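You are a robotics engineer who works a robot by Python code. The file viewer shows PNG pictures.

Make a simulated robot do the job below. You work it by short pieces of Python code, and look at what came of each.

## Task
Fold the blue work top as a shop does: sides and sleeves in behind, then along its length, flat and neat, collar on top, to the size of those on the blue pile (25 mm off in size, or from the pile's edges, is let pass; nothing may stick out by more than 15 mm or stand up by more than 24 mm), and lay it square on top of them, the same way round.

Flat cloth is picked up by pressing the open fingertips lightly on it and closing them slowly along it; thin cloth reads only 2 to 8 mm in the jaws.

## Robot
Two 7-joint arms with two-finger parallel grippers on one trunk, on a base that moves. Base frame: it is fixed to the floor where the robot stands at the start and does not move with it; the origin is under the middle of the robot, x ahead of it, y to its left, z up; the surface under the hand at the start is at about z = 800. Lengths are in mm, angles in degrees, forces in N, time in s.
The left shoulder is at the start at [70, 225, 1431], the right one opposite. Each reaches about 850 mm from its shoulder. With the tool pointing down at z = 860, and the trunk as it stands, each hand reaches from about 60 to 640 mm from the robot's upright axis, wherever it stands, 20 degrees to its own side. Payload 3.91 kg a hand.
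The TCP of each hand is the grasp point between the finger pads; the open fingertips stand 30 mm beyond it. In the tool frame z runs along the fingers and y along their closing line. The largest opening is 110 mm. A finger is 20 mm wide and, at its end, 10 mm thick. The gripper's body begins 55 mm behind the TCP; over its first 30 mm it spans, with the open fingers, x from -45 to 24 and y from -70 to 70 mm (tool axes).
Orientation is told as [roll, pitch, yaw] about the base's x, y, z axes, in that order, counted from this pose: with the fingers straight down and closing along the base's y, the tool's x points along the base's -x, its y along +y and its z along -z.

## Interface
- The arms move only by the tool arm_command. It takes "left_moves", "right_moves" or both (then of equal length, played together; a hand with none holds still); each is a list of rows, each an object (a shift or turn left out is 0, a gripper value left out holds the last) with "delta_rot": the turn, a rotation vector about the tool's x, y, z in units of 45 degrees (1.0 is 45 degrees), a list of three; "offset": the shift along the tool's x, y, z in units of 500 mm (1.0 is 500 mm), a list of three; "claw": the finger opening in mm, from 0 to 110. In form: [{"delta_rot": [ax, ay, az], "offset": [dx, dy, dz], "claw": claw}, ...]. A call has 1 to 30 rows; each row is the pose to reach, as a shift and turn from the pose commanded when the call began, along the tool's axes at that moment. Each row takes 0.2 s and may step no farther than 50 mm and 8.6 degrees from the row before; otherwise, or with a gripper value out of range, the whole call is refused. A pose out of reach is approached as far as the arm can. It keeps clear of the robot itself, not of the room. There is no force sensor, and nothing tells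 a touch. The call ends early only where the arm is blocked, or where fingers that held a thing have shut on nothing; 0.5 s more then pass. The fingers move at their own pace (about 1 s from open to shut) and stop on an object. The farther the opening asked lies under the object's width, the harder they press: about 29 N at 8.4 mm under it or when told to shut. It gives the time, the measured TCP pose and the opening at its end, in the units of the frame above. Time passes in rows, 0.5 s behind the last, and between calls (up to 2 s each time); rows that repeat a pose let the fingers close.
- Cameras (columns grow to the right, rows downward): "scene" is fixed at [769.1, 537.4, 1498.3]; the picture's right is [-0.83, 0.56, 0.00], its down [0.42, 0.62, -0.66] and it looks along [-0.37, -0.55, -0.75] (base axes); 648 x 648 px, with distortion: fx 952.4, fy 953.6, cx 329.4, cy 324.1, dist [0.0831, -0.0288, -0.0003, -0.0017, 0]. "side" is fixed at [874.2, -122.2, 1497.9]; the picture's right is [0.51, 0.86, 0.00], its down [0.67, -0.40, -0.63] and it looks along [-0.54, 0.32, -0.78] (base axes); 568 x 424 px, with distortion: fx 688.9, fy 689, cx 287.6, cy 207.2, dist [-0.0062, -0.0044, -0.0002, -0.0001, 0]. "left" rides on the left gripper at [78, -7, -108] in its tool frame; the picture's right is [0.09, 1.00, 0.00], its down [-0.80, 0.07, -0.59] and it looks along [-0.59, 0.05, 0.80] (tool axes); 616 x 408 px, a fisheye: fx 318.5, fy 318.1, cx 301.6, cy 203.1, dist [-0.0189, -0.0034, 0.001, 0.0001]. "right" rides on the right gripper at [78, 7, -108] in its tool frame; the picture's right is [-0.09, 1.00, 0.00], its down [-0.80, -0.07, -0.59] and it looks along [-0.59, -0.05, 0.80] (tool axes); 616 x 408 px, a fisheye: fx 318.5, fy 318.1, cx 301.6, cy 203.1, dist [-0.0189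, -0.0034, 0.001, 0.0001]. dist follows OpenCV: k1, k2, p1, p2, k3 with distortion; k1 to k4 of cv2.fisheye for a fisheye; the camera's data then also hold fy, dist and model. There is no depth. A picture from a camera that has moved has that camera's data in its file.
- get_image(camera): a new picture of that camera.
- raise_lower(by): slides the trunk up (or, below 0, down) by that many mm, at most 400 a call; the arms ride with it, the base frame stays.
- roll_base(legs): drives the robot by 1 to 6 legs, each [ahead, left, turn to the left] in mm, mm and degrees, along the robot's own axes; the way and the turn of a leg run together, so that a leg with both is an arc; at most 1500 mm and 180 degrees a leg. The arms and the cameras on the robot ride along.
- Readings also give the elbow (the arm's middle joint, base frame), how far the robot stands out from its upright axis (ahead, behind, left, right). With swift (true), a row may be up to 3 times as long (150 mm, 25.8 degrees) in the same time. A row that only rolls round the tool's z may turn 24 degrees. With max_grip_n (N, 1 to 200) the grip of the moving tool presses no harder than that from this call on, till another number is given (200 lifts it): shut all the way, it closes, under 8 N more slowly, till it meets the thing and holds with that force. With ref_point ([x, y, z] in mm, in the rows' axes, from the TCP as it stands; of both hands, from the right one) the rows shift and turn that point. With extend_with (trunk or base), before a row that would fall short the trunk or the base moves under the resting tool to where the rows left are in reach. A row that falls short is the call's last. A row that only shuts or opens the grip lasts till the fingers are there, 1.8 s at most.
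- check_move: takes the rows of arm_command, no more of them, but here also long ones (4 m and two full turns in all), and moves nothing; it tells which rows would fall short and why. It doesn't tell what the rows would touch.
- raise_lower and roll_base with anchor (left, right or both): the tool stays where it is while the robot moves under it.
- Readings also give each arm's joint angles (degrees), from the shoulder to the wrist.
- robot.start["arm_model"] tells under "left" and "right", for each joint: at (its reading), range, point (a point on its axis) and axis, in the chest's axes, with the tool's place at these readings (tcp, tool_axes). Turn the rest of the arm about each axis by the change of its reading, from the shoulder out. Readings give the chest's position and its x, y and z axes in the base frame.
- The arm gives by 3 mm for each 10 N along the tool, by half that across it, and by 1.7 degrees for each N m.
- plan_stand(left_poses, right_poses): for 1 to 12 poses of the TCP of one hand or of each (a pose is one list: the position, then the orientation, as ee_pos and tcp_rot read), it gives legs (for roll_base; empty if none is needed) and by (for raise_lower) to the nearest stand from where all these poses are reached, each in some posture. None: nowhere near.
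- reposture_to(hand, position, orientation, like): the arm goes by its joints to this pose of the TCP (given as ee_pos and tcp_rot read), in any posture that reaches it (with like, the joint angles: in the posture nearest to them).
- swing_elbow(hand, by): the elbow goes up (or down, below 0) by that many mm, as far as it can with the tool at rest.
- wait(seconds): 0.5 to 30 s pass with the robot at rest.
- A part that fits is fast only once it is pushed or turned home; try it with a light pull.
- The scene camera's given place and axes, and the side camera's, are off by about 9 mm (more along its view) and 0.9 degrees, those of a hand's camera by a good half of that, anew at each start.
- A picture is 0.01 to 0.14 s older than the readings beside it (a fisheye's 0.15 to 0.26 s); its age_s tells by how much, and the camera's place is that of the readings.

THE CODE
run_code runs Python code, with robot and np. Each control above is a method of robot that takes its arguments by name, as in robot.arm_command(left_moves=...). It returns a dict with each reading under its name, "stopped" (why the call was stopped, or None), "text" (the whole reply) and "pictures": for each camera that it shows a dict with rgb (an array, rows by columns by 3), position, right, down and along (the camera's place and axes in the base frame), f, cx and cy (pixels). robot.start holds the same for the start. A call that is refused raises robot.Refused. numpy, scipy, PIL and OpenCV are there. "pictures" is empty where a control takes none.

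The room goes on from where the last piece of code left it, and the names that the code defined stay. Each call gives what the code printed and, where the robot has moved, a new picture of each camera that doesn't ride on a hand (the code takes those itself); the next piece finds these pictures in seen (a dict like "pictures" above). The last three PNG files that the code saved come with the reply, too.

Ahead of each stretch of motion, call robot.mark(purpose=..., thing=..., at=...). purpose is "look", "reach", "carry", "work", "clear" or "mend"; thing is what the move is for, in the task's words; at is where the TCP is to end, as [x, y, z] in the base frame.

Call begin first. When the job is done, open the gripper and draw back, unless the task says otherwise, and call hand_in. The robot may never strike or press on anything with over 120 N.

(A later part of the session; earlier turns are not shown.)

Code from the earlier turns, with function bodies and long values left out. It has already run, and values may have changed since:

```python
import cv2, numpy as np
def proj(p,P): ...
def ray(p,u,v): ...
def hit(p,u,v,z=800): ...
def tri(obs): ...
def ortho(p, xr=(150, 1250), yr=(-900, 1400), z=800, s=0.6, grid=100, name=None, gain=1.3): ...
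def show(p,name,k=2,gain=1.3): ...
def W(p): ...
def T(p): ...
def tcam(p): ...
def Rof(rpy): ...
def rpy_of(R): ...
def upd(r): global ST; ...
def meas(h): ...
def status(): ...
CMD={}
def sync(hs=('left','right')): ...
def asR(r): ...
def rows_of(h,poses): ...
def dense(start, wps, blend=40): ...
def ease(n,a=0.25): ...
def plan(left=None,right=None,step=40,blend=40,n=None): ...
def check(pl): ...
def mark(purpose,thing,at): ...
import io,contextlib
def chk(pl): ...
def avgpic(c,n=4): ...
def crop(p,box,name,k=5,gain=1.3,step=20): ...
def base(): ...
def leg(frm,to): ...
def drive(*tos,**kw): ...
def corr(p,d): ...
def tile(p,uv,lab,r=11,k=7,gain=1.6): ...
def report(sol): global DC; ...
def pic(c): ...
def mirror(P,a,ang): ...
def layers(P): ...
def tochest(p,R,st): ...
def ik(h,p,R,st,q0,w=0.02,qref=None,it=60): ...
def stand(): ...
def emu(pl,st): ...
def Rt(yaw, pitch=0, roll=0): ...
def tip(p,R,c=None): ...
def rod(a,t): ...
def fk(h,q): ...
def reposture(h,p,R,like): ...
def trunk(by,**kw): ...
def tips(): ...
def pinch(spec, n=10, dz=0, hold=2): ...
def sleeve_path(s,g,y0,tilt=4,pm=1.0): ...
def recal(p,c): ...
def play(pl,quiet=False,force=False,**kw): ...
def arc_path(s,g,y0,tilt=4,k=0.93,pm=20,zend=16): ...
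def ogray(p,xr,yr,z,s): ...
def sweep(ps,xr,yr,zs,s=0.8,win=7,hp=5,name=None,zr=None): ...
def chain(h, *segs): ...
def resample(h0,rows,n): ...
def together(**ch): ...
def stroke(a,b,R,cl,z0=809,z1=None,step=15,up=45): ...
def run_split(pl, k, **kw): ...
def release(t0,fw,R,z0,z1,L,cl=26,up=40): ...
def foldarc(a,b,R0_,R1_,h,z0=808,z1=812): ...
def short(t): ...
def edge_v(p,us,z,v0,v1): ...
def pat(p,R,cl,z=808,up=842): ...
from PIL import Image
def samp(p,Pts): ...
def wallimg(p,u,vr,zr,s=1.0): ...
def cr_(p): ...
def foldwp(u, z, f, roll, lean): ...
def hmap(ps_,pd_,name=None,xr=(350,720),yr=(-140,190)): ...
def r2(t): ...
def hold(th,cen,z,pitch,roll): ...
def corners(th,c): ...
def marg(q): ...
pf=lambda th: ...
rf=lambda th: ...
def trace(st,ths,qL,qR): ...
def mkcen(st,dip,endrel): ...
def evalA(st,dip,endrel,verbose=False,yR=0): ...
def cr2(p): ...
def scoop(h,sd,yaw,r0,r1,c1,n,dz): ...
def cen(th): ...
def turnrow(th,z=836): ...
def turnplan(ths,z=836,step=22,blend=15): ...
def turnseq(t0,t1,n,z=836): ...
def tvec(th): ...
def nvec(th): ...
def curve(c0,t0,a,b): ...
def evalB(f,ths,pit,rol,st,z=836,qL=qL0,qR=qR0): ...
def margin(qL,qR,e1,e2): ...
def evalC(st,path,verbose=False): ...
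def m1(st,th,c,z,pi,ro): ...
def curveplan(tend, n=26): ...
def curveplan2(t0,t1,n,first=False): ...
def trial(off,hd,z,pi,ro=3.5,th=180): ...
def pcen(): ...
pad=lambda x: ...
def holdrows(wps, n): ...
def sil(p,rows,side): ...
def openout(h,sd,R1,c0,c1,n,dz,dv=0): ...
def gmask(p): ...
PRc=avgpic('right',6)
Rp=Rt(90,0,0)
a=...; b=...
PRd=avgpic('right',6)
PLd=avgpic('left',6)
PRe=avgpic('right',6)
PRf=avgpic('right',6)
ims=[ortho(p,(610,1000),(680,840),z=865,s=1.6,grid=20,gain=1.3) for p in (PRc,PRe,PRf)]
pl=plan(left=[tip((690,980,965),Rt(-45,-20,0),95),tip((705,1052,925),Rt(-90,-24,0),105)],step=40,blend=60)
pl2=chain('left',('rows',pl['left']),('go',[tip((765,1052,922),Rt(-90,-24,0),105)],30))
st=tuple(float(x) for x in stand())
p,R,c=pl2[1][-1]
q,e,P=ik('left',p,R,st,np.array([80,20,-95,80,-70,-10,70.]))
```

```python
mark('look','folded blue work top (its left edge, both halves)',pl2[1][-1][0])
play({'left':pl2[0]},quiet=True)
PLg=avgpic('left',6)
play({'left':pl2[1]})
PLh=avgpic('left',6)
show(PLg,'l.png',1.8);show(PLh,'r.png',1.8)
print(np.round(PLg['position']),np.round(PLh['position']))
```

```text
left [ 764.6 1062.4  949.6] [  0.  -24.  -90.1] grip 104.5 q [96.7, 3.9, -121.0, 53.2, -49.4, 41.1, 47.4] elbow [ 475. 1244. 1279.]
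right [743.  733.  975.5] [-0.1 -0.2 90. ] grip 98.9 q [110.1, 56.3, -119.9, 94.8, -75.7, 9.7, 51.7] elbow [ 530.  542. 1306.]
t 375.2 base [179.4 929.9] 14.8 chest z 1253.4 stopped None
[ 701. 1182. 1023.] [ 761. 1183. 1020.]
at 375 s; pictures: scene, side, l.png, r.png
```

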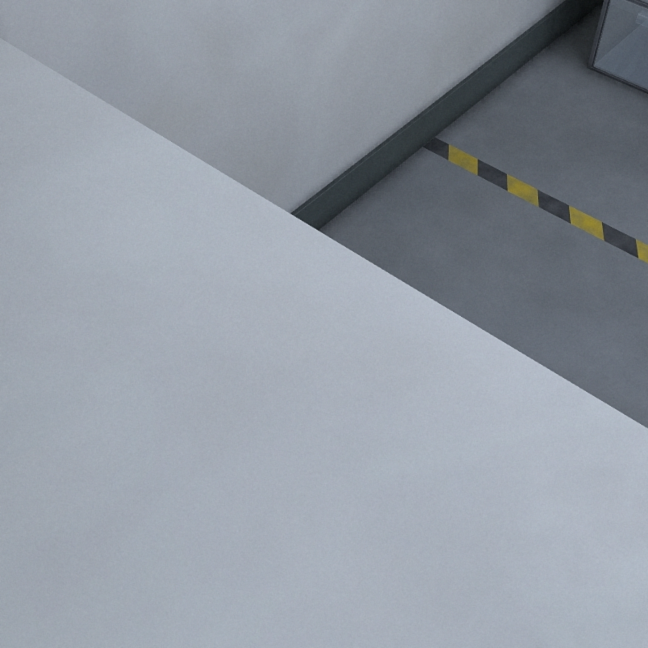

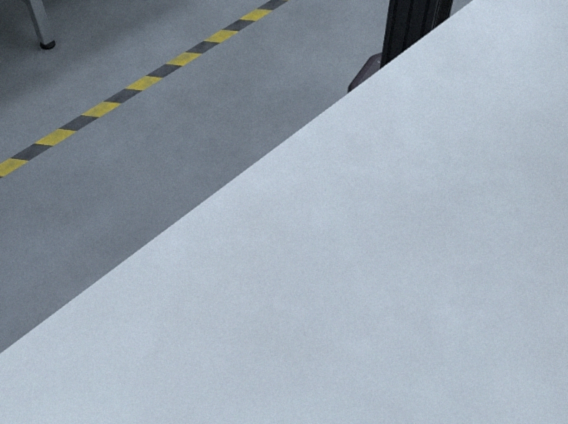

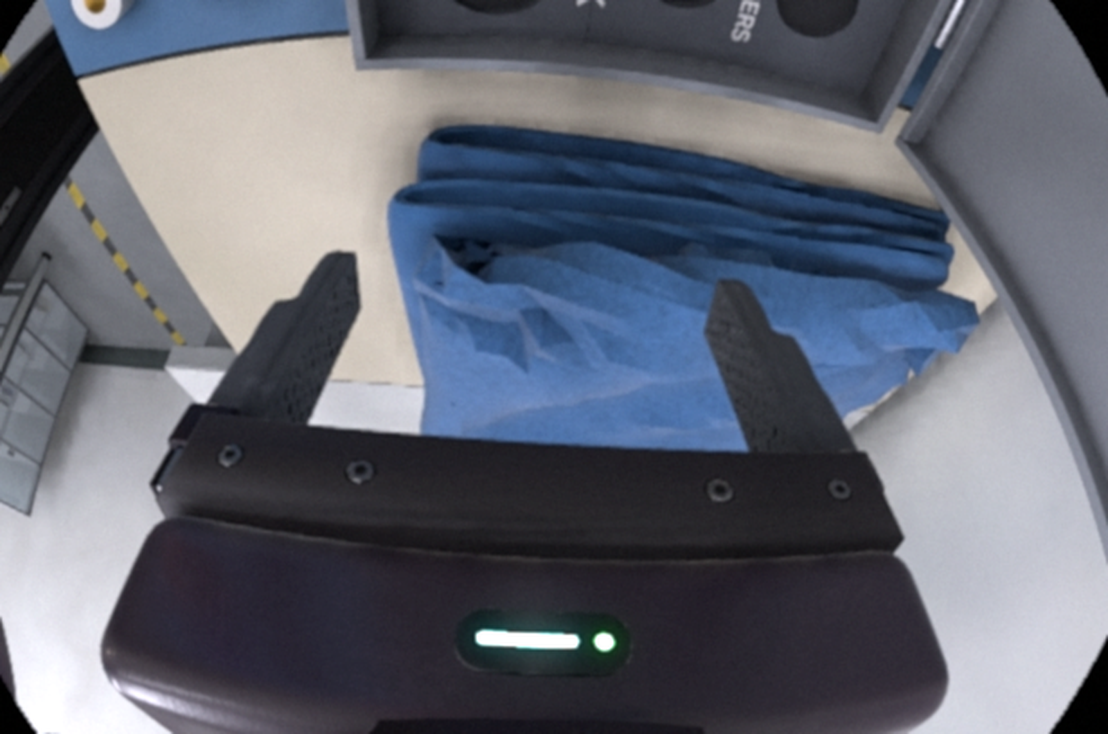

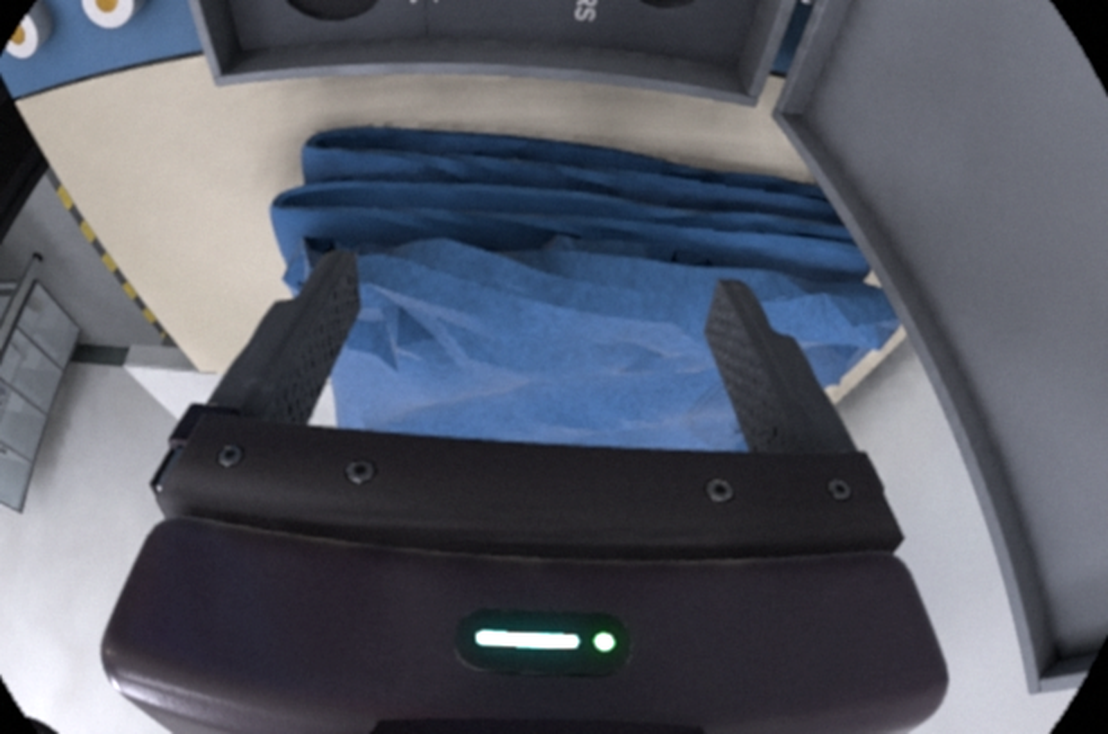

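```python
PLh=avgpic('left',10)
def enh(p,box,k,name):
    x0,y0,x1,y1=box;im=p['rgb'][y0:y1,x0:x1].astype(float)
    g=im[...,2];g=np.clip((g-np.percentile(g,1))/(np.percentile(g,97)-np.percentile(g,1)),0,1)**0.8*255
    g=cv2.resize(g.astype(np.uint8),None,fx=k,fy=k,interpolation=cv2.INTER_CUBIC);g=np.dstack([g]*3).copy()
    for x in range((x0//20+1)*20,x1,20): cv2.putText(g,str(x),(int((x-x0)*k)-10,12),0,0.4,(255,0,0),1);cv2.line(g,(int((x-x0+.5)*k),14),(int((x-x0+.5)*k),22),(255,0,0),1)
    for y in range((y0//20+1)*20,y1,20): cv2.putText(g,str(y),(10,int((y-y0+.5)*k)+4),0,0.4,(255,0,0),1);cv2.line(g,(0,int((y-y0+.5)*k)),(8,int((y-y0+.5)*k)),(255,0,0),1)
    if name: Image.fromarray(g).save(name)
    return g
Image.fromarray(np.vstack([enh(PLg,(210,90,550,220),4,None),enh(PLh,(150,90,490,220),4,None)])).save('c.png')
```

```text
at 375 s; pictures: c.png
```

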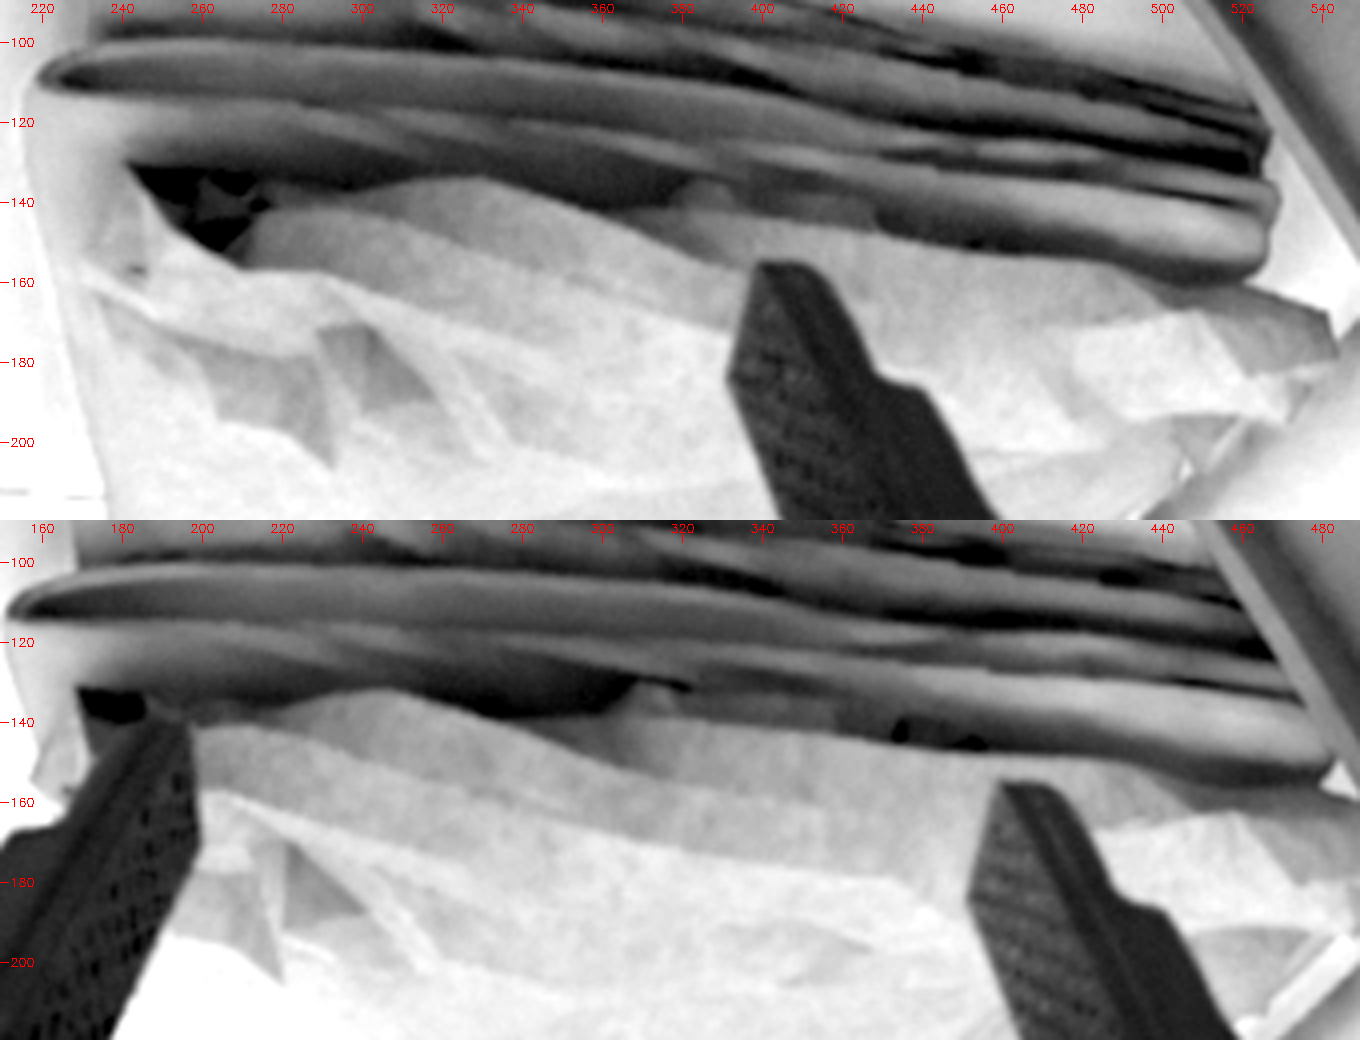

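```python
for nm,a,b in [('bottom bit',(385,133.5),(308.5,129)),('bottom bit2',(427,140),(357,137)),('top crest',(329,133.5),(246,131.5)),('fold corner bottom',(240,129.5),(169,131)),('top corner',(489,155),(432,150)),('lip',(508,167),(458,162)),('crease',(292.5,207),(220,206)),('pile top garment corner',(218.5,109),(151,112))]:
    r=tri([(PLg,*a),(PLh,*b)]);print(nm,np.round(r[0],1),np.round(r[1][0],1))
for z in (850,860,870):
    print(z,[tuple(np.round(hit(PLh,x,y,z)[:2]).astype(int).tolist()) for x,y in [(205,141),(246,131.5),(280,138.5),(308,129),(320,138.5),(340,133),(360,142),(380,147),(432,150),(470,156)]])
with contextlib.redirect_stdout(io.StringIO()):
    Z,Q=sweep([PLg,PLh],(610,1000),(820,1040),np.arange(830,925,1.0),s=2,win=8,hp=5,name='z1.png')
```

```text
bottom bit [ 773.3 1006.1  857.6] [ 0.  -0.2]
bottom bit2 [ 810.9 1003.7  857.7] [-0.  1.]
top crest [ 728.  1010.6  867.9] [ 0. -0.]
fold corner bottom [659.8 993.9 854.9] [0.  0.1]
top corner [ 873.3 1004.2  863.3] [-0.   0.3]
lip [902.7 994.9 865.1] [-0.  -0.2]
crease [706.  952.5 899. ] [0. 0.]
pile top garment corner [ 640.3 1002.1  840.5] [0.  0.1]
850 [(687, 976), (724, 990), (752, 984), (773, 998), (784, 988), (799, 997), (817, 988), (836, 984), (883, 989), (924, 988)]
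860 [(692, 988), (726, 1002), (752, 996), (773, 1009), (783, 999), (797, 1008), (814, 999), (831, 996), (876, 1000), (915, 1000)]
870 [(696, 1000), (728, 1013), (753, 1007), (772, 1020), (781, 1011), (795, 1018), (811, 1011), (827, 1008), (869, 1012), (905, 1011)]
at 375 s; pictures: z1.png
```

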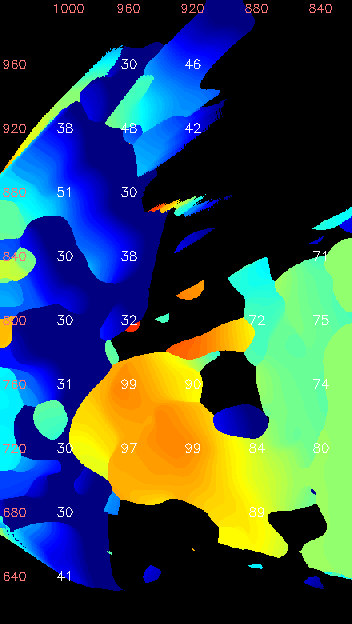

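```python
Rk=Rt(90,-42,0)
a,=chain('right',('go',[tip((790,690,915),Rt(90,-22,0),95),tip((830,672,862),Rk,90)],30,30))
b=chain('right',('rows',a),('go',[tip((830,694,858),Rk,90),tip((830,715,866),Rk,90),tip((830,748,868),Rk,90)],8,8),('go',[tip((830,742,884),Rk,90),tip((830,680,930),Rk,90)],20,8))
print(chk({'right':b[0]+b[1]+b[2]}))
mark('reach','folded blue work top (the loose loop of its side fold)',a[-1][0])
play({'right':a})
PRg=avgpic('right',6)
show(PRg,'r.png',1.8,1.5)
```

```text
every row is in reach
left [ 765.  1061.6  950.1] [  0.  -24.  -90.1] grip 104.5 q [96.8, 4.0, -121.0, 53.3, -49.4, 41.1, 47.4] elbow [ 474. 1245. 1279.]
right [828.2 648.6 884.2] [ -0.3 -42.   90.3] grip 91.9 q [82.5, 55.2, -117.4, 46.9, -44.5, 59.0, 23.4] elbow [ 538.  548. 1220.]
t 377.9 base [179.4 929.9] 14.8 chest z 1253.4 stopped None
at 378 s; pictures: scene, side, r.png
```

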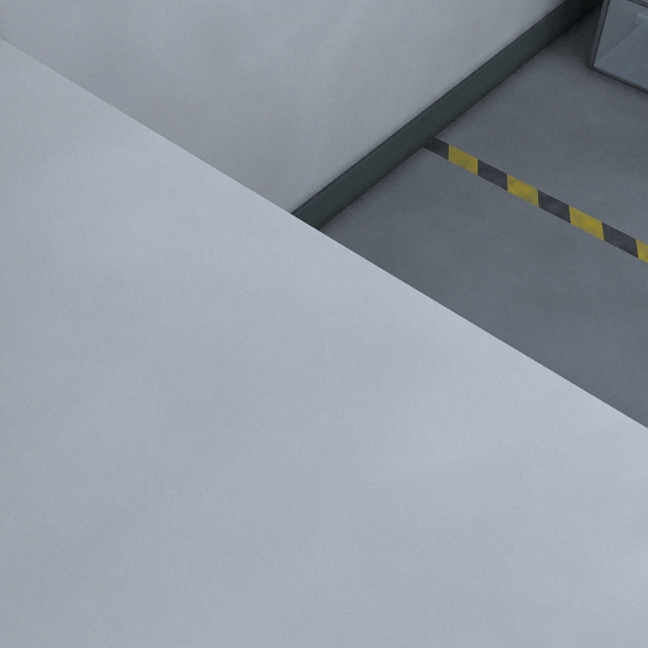

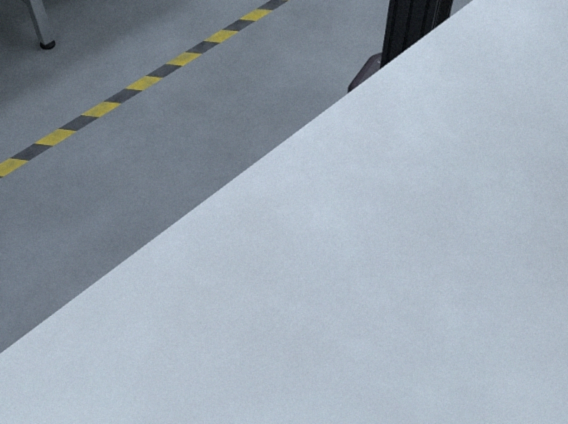

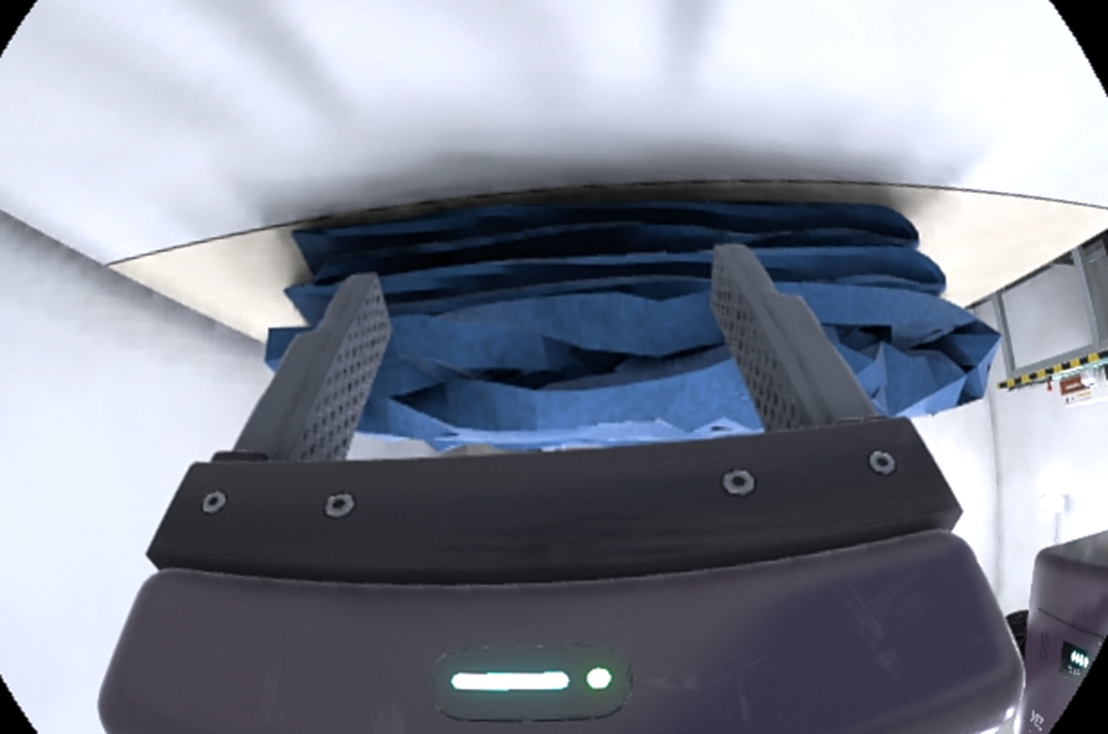

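```python
def sidev(p,v,ur=(610,980),zr=(795,920),s=3.2,name=None,gain=2.0):
    U=ur[0]+np.arange(int((ur[1]-ur[0])*s))/s;Zs=zr[1]-np.arange(int((zr[1]-zr[0])*s))/s
    P=np.stack([U[None]+0*Zs[:,None],np.full((len(Zs),len(U)),float(v)),0*U[None]+Zs[:,None]],-1)
    uv=proj(p,P).astype(np.float32);im=cv2.remap(p['rgb'],uv[...,0],uv[...,1],cv2.INTER_CUBIC)
    im=(np.clip(im*float(gain)/255,0,1)**0.8*255).astype(np.uint8);ov=im.copy()
    for z in range(800,zr[1],10): r=int((zr[1]-z)*s);cv2.line(ov,(0,r),(im.shape[1],r),(255,255,0),1)
    for u in range((ur[0]//20+1)*20,ur[1],20): c=int((u-ur[0])*s);cv2.line(ov,(c,0),(c,im.shape[0]),(255,255,0),1)
    im=cv2.addWeighted(im,0.85,ov,0.15,0)
    for z in range(800,zr[1],10): cv2.putText(im,str(z),(2,int((zr[1]-z)*s)+4),0,0.4,(255,60,60),1)
    for u in range((ur[0]//20+1)*20,ur[1],20): cv2.putText(im,str(u),(int((u-ur[0])*s)-10,12),0,0.4,(255,60,60),1)
    if name: Image.fromarray(im).save(name)
    return im
print(np.round(PRg['position']))
Image.fromarray(np.vstack([sidev(PRg,706),sidev(PRg,730)])).save('c.png')
```

```text
[822. 522. 914.]
at 378 s; pictures: c.png
```

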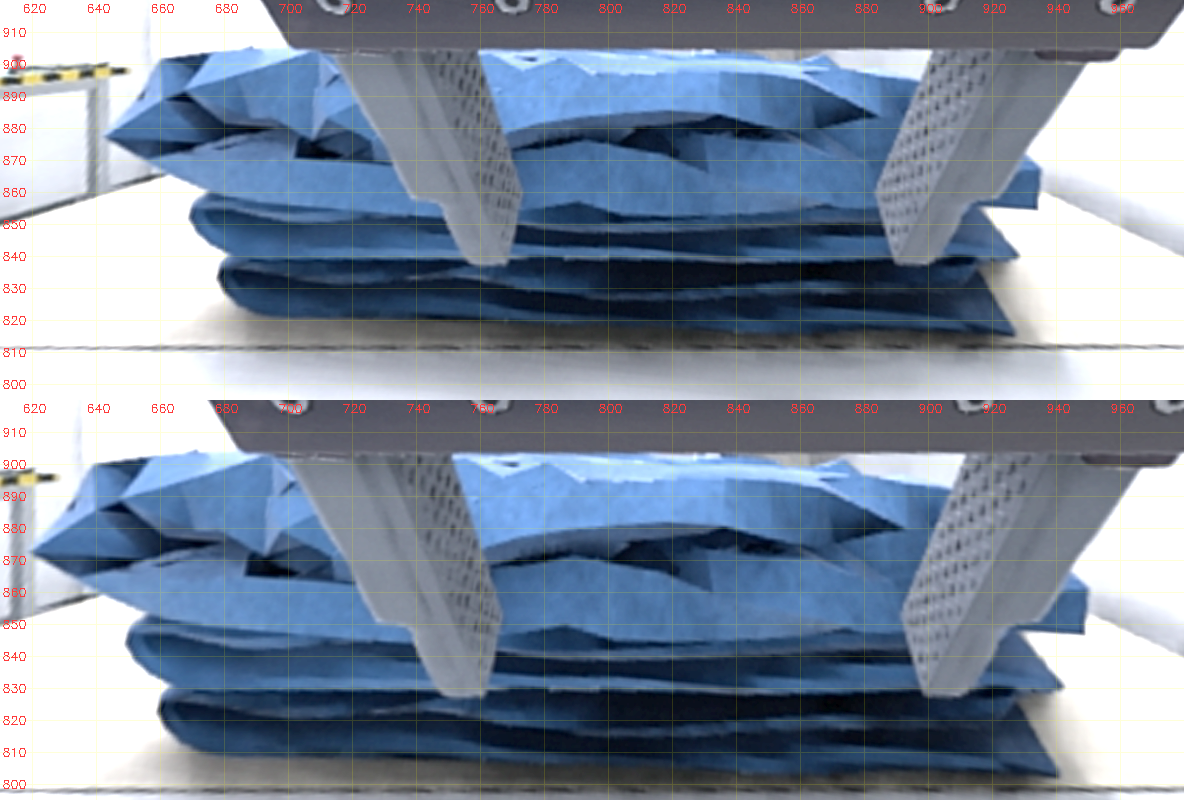

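```python
b,=chain('right',('go',[tip((830,694,856),Rk,90),tip((830,715,864),Rk,90),tip((830,748,867),Rk,90)],8,8))
mark('work','folded blue work top (tuck the loose side fold in)',b[-1][0])
play({'right':b},quiet=True);tips()
PRh=avgpic('right',6);PLi=avgpic('left',6)
show(PRh,'r.png',1.8,1.7);show(PLi,'l.png',1.8)
```

```text
left tip [ 765.3 1049.3  922.4] cmd err [ 0.3 -2.7  0.4] grip 104.5
right tip [828.6 744.9 867.8] cmd err [-1.4 -3.1  0.8] grip 88.8
at 381 s; pictures: scene, side, r.png, l.png
```

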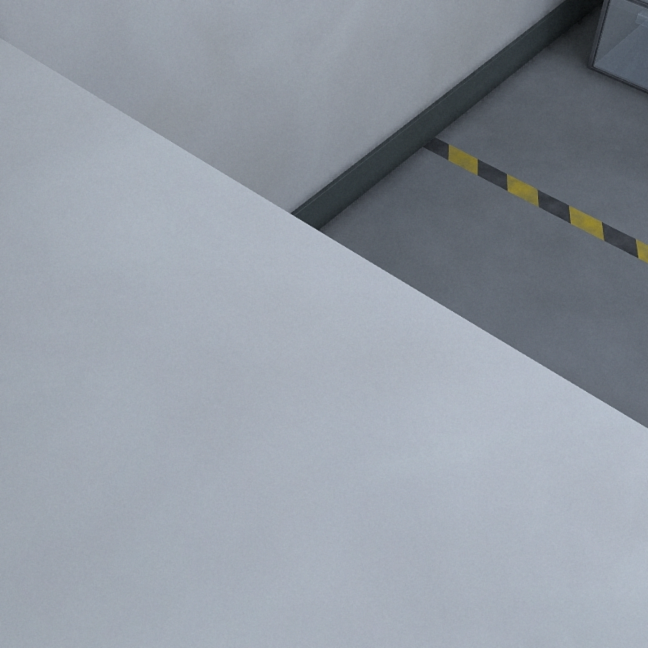

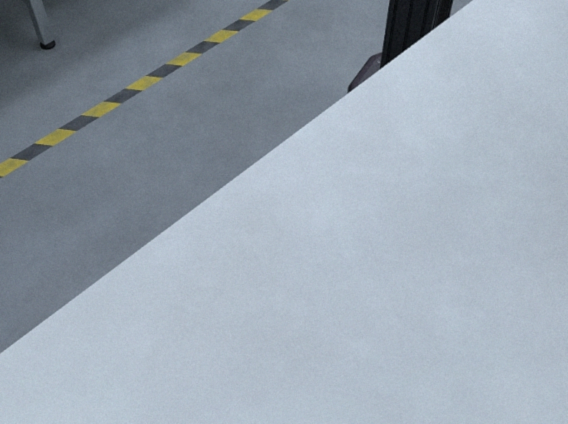

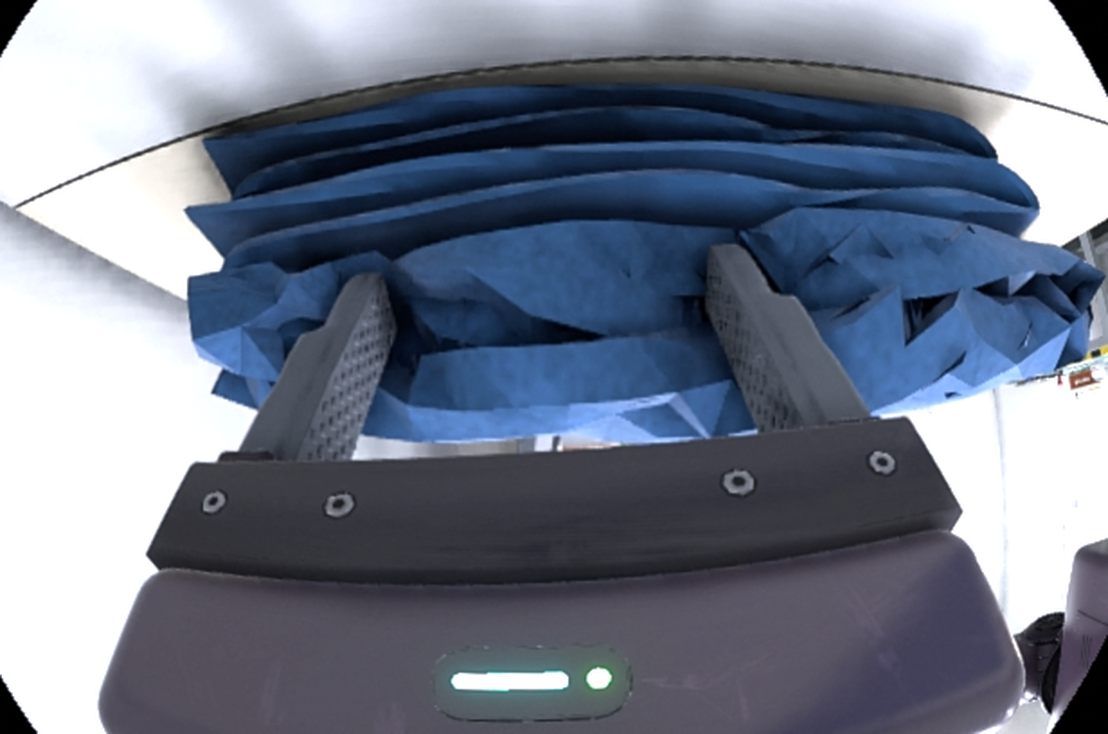

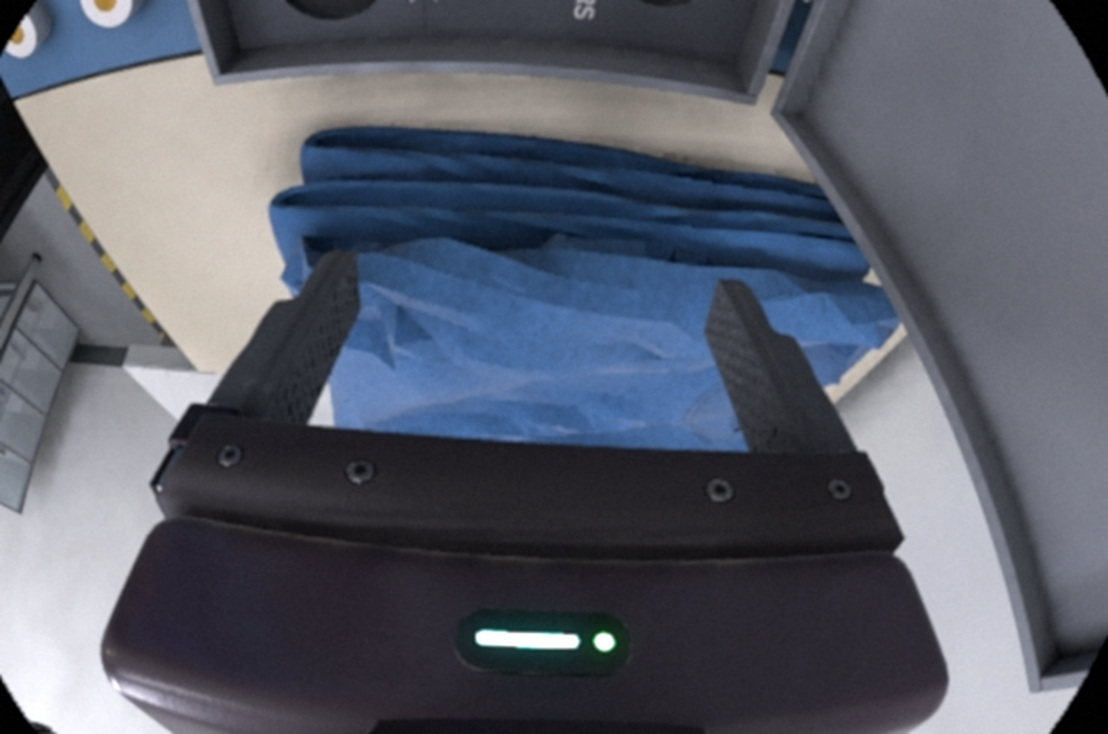

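```python
b,=chain('right',('go',[tip((830,740,880),Rk,90),tip((830,700,900),Rt(90,-36,0),92),tip((815,715,950),Rt(90,0,0),100)],20,10))
mark('clear','folded blue work top',b[-1][0])
play({'right':b},quiet=True);tips()
PRi=avgpic('right',6)
show(PRi,'r.png',1.8,1.4)
ims=[ortho(p,(610,1000),(680,840),z=863,s=2.0,grid=20,gain=1.4) for p in (PRe,PRf,PRi)]
Image.fromarray(np.hstack(ims)).save('o.png');print(np.round(PRi['position']))
```

```text
left tip [ 765.2 1049.4  922.4] cmd err [ 0.2 -2.6  0.4] grip 104.5
right tip [813.7 712.8 950.6] cmd err [-1.5 -2.2  0.6] grip 98.9
[ 806.  638. 1088.]
at 385 s; pictures: scene, side, r.png, o.png
```

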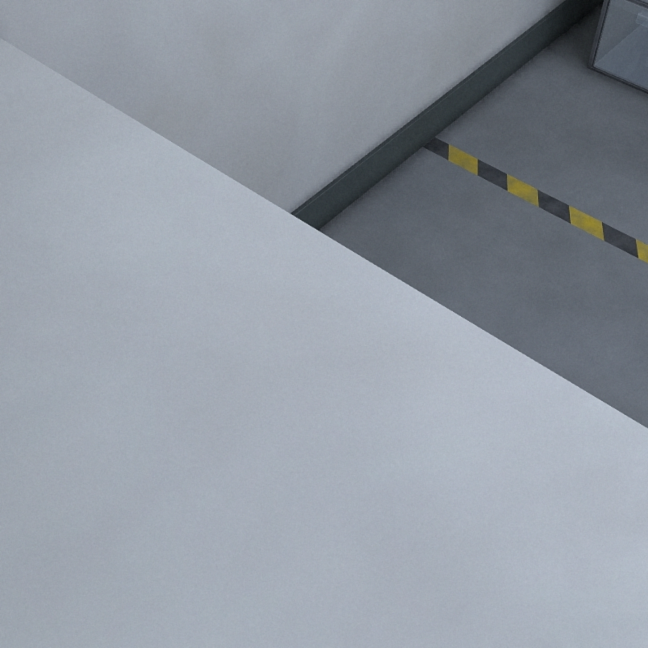

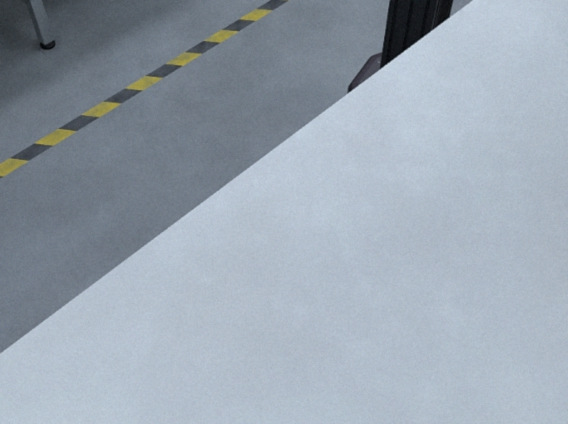

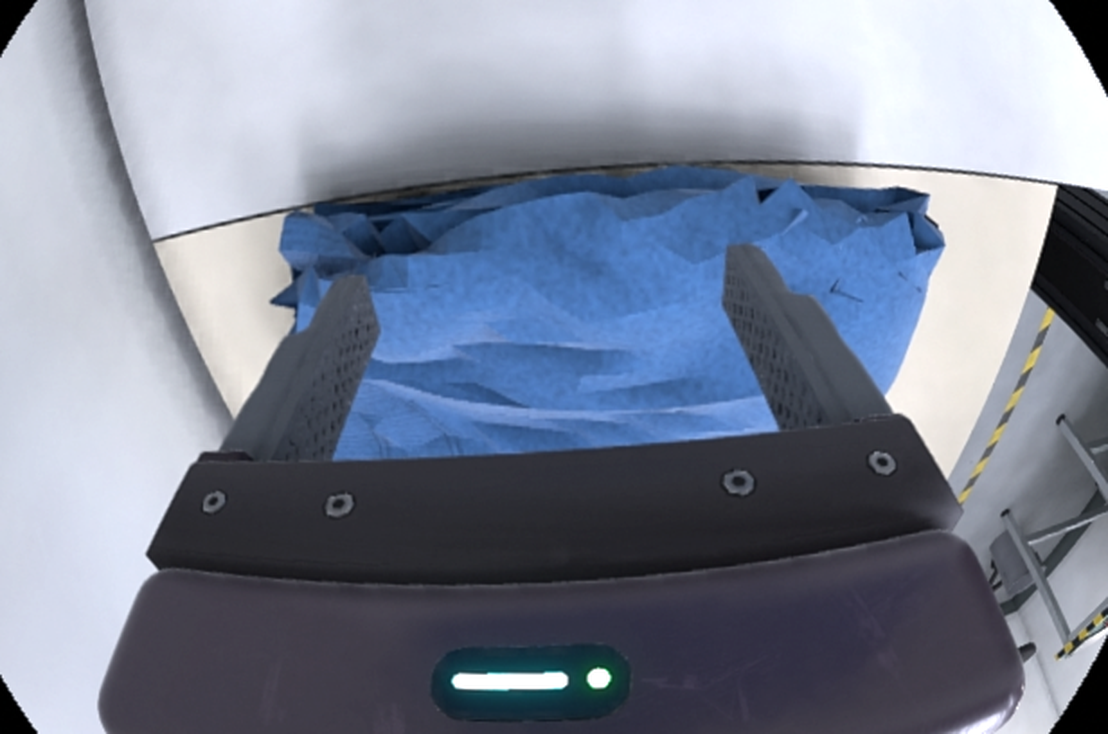

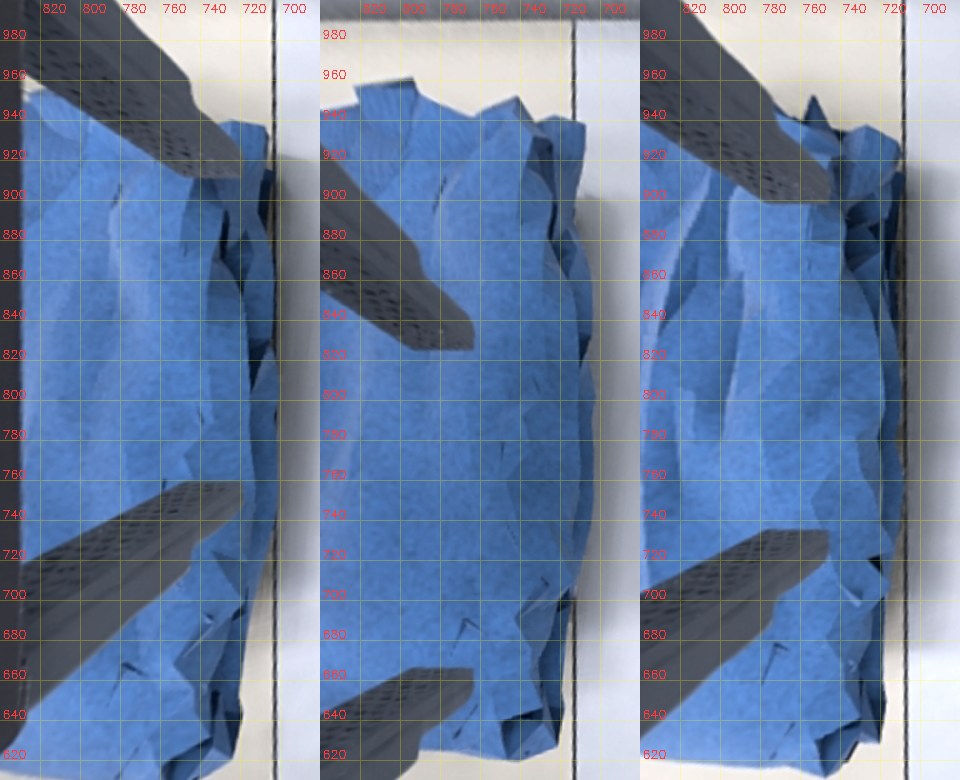

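```python
PLj=avgpic('left',8);PRi=avgpic('right',10)
show(PLj,'l.png',1.8)
crop(PRi,(140,70,540,260),'c.png',3.2,1.5)
```

```text
at 385 s; pictures: l.png, c.png
```

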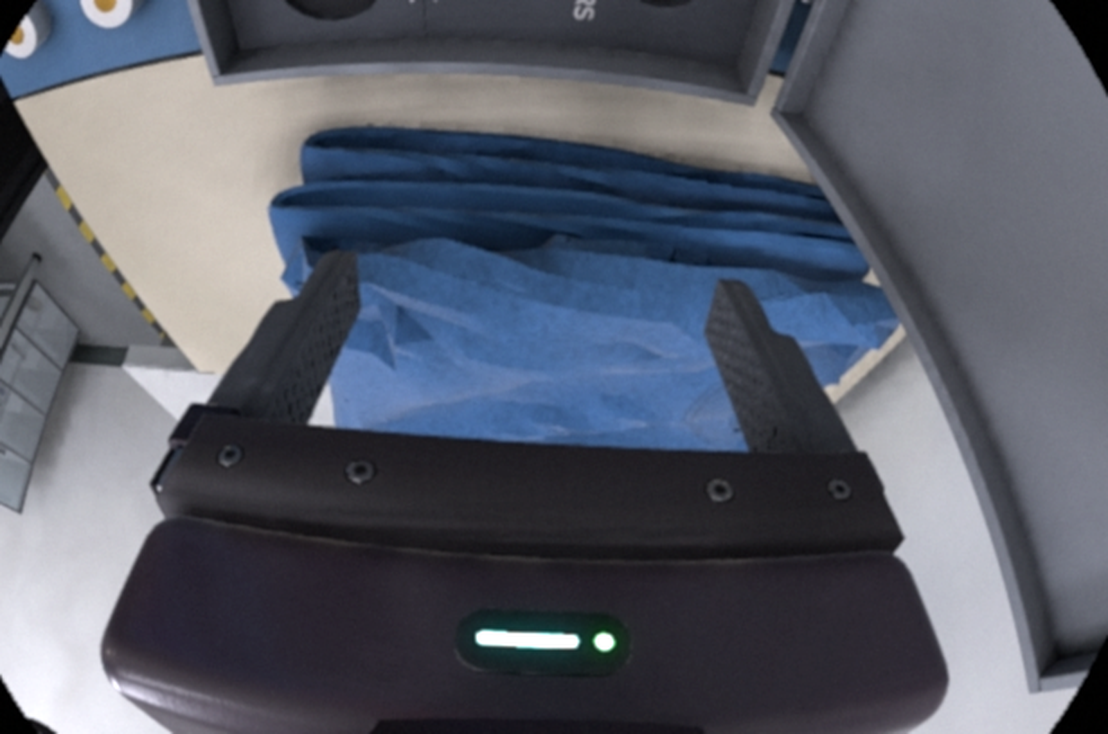

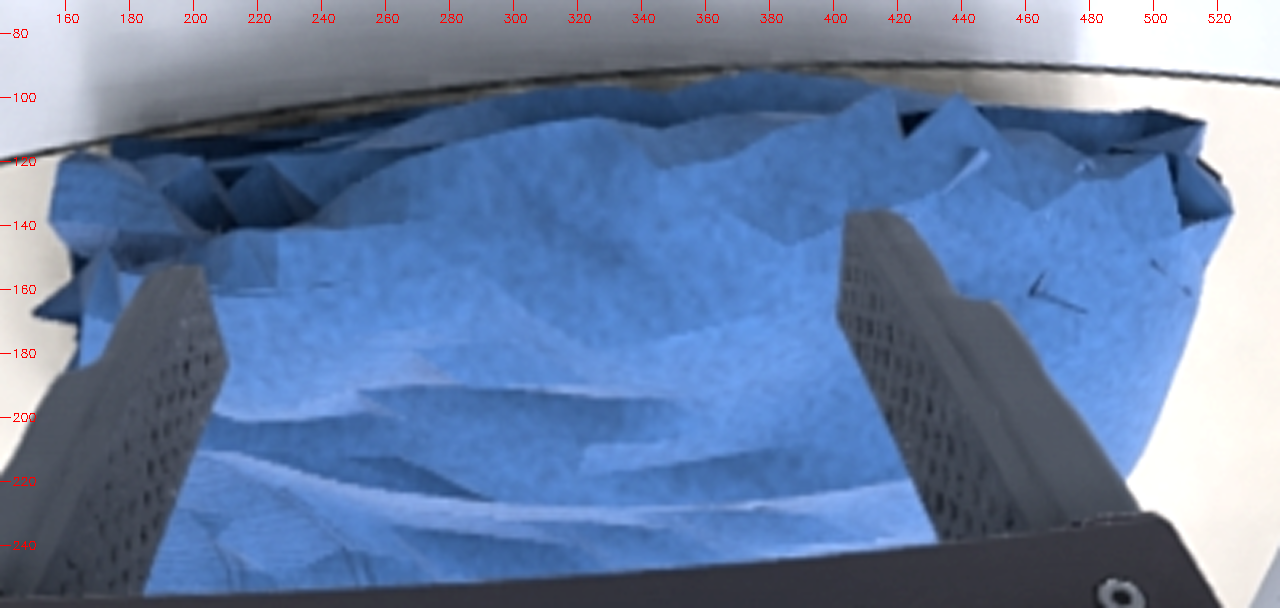

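```python
pl=plan(right=[tip((705,752,945),Rt(90,0,0),80)],left=[tip((715,968,945),Rt(-90,-4,0),70)],step=35)
print(chk(pl))
mark('reach','folded blue work top (fold corners, to press flat)',pl['right'][-1][0])
play(pl)
PRj=avgpic('right',6);PLk=avgpic('left',6)
with contextlib.redirect_stdout(io.StringIO()):
    Z,Q=sweep([PRi,PRj],(610,1000),(680,900),np.arange(840,925,1.0),s=2,win=7,hp=5,name='z1.png')
    Z2,Q2=sweep([PLj,PLk],(610,1000),(830,1050),np.arange(840,925,1.0),s=2,win=7,hp=5,name='z2.png')
Image.fromarray(np.hstack([np.array(Image.open('z2.png')),np.array(Image.open('z1.png'))])).save('z.png')
show(PRj,'r.png',1.8);show(PLk,'l.png',1.8)
Image.open('z.png').save('z3.png')
```

```text
every row is in reach
left [714.9 967.4 975.1] [  0.   -4.1 -90.1] grip 70.2 q [105.5, -12.5, -121.2, 60.3, -61.9, 31.7, 62.2] elbow [ 479. 1157. 1321.]
right [703.7 750.  975. ] [-0.4 -0.1 89.8] grip 79.8 q [111.1, 58.8, -119.4, 105.1, -76.1, 6.9, 59.6] elbow [ 522.  532. 1306.]
t 386.0 base [179.4 929.9] 14.8 chest z 1253.4 stopped None
at 386 s; pictures: scene, side, r.png, l.png, z3.png
```

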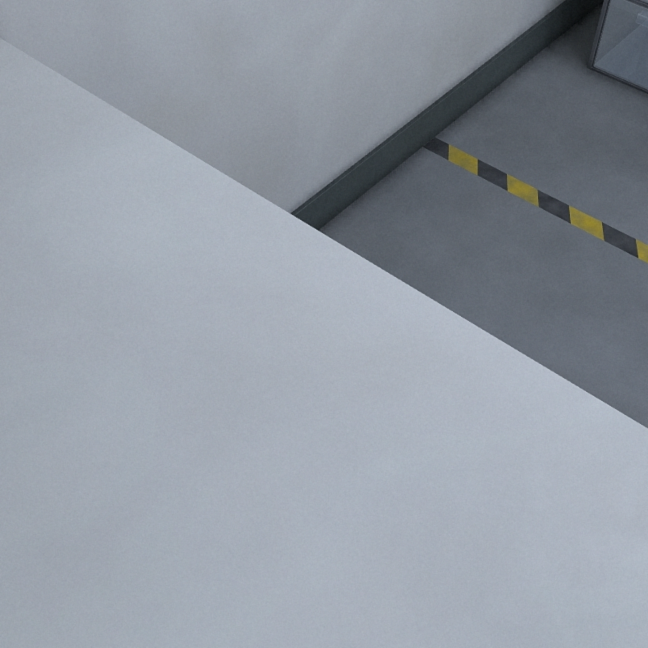

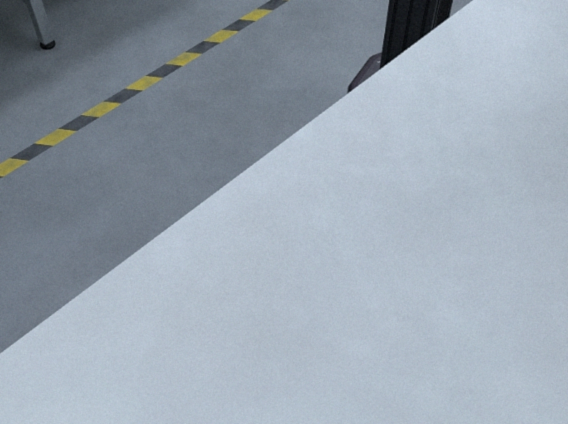

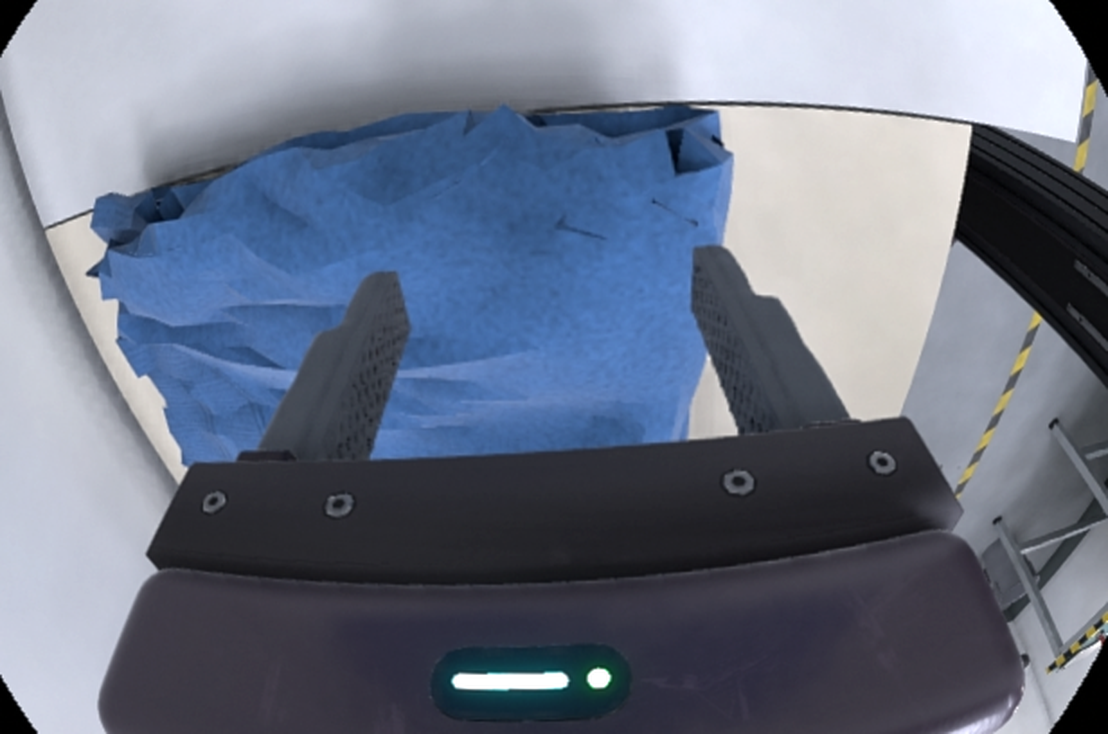

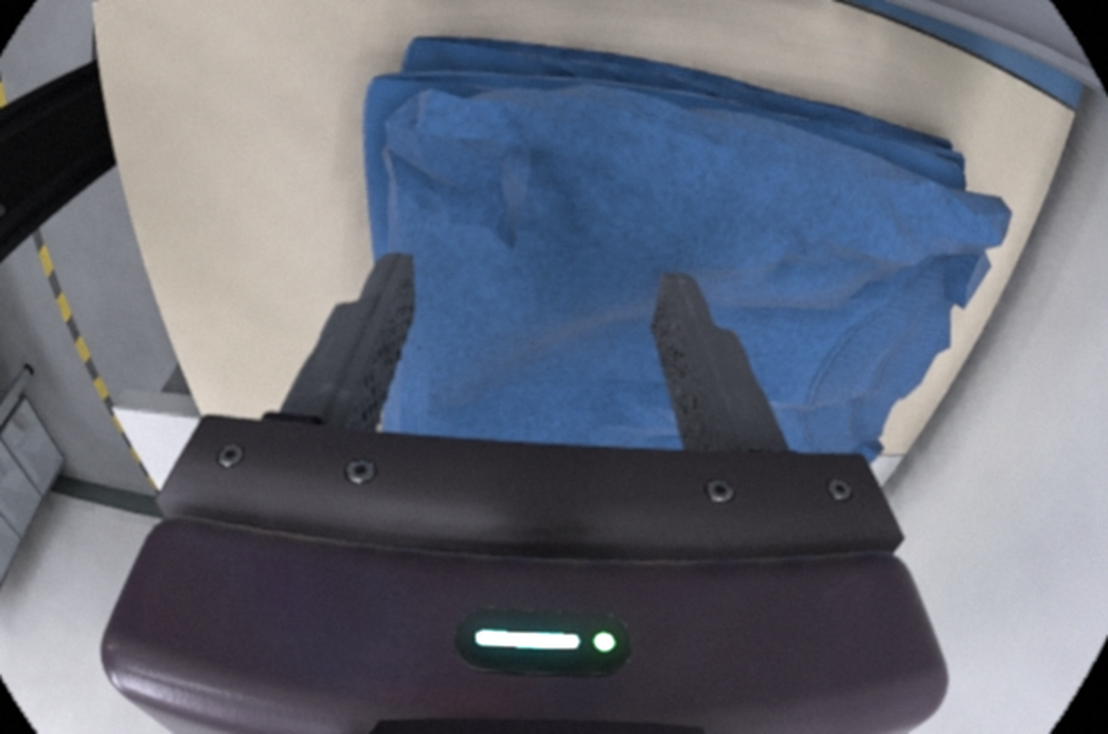

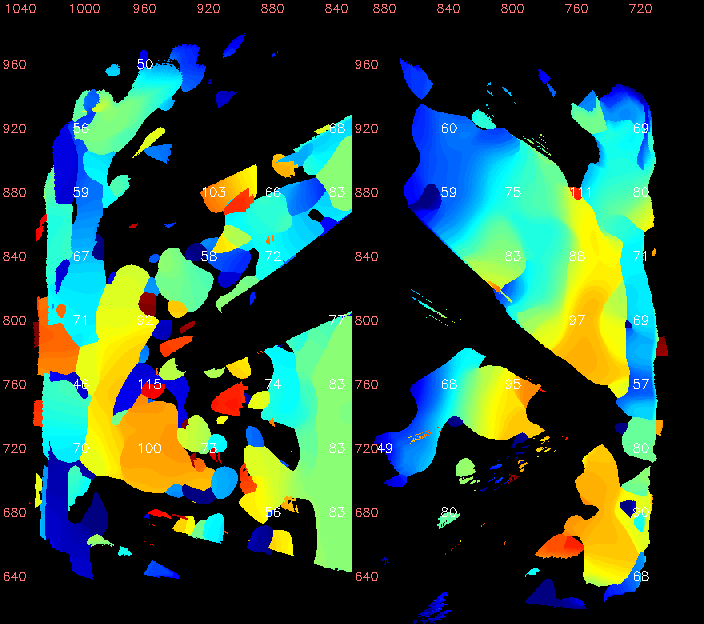

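```python
def press(spec,z=858,hover=925,holdn=2,step=14):
    # spec: hand -> (u,v,R,claw)
    ch={}
    for h,(u,v,R,c) in spec.items():
        zz=z[h] if isinstance(z,dict) else z
        ch[h]=chain(h,('go',[tip((u,v,hover-10),R,c),tip((u,v,zz),R,c)],step,12))
    pl=together(**ch)
    for h in pl: pl[h]+= [pl[h][-1]]*holdn
    return pl
def rise(hs,z=935,step=25):
    w={}
    for h in hs:
        p,R,c=CMD[h];t=p+30*R[:,2];w[h]=[tip((t[0],t[1],z),R,c)]
    return plan(step=step,**w)
RR=Rt(90,0,0);RL=Rt(-90,0,0)
pl=press({'right':(706,757,RR,76),'left':(724,957,RL,60)},z=858)
print(chk(pl))
mark('work','folded blue work top (press the fold flat)',pl['right'][-1][0])
play(pl,quiet=True);tips()
PRk=avgpic('right',4);PLl=avgpic('left',4)
show(PRk,'r.png',1.8);show(PLl,'l.png',1.8)
```

```text
left hand would fall short: row 4, 5, 6, 7, 8, 9, 10, 11 (row 4: the arm would meet the robot's body; short by 5.0 mm and 0.0 degrees; the last pose is in reach with the trunk moved by -50.0 mm; with extend_with the robot looks for a place from which the rows are in reach)
Traceback (most recent call last):
  File "code195", line 19, in <module>
    play(pl,quiet=True);tips()
    ~~~~^^^^^^^^^^^^^^^
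  File "code33", line 7, in play
    if 'every row is in reach' not in t and not force: raise RuntimeError(t)
                                                       ^^^^^^^^^^^^^^^^^^^^^
RuntimeError: left hand would fall short: row 4, 5, 6, 7, 8, 9, 10, 11 (row 4: the arm would meet the robot's body; short by 5.0 mm and 0.0 degrees; the last pose is in reach with the trunk moved by -50.0 mm; with extend_with the robot looks for a place from which the rows are in reach)
at 386 s; pictures: scene, side
```

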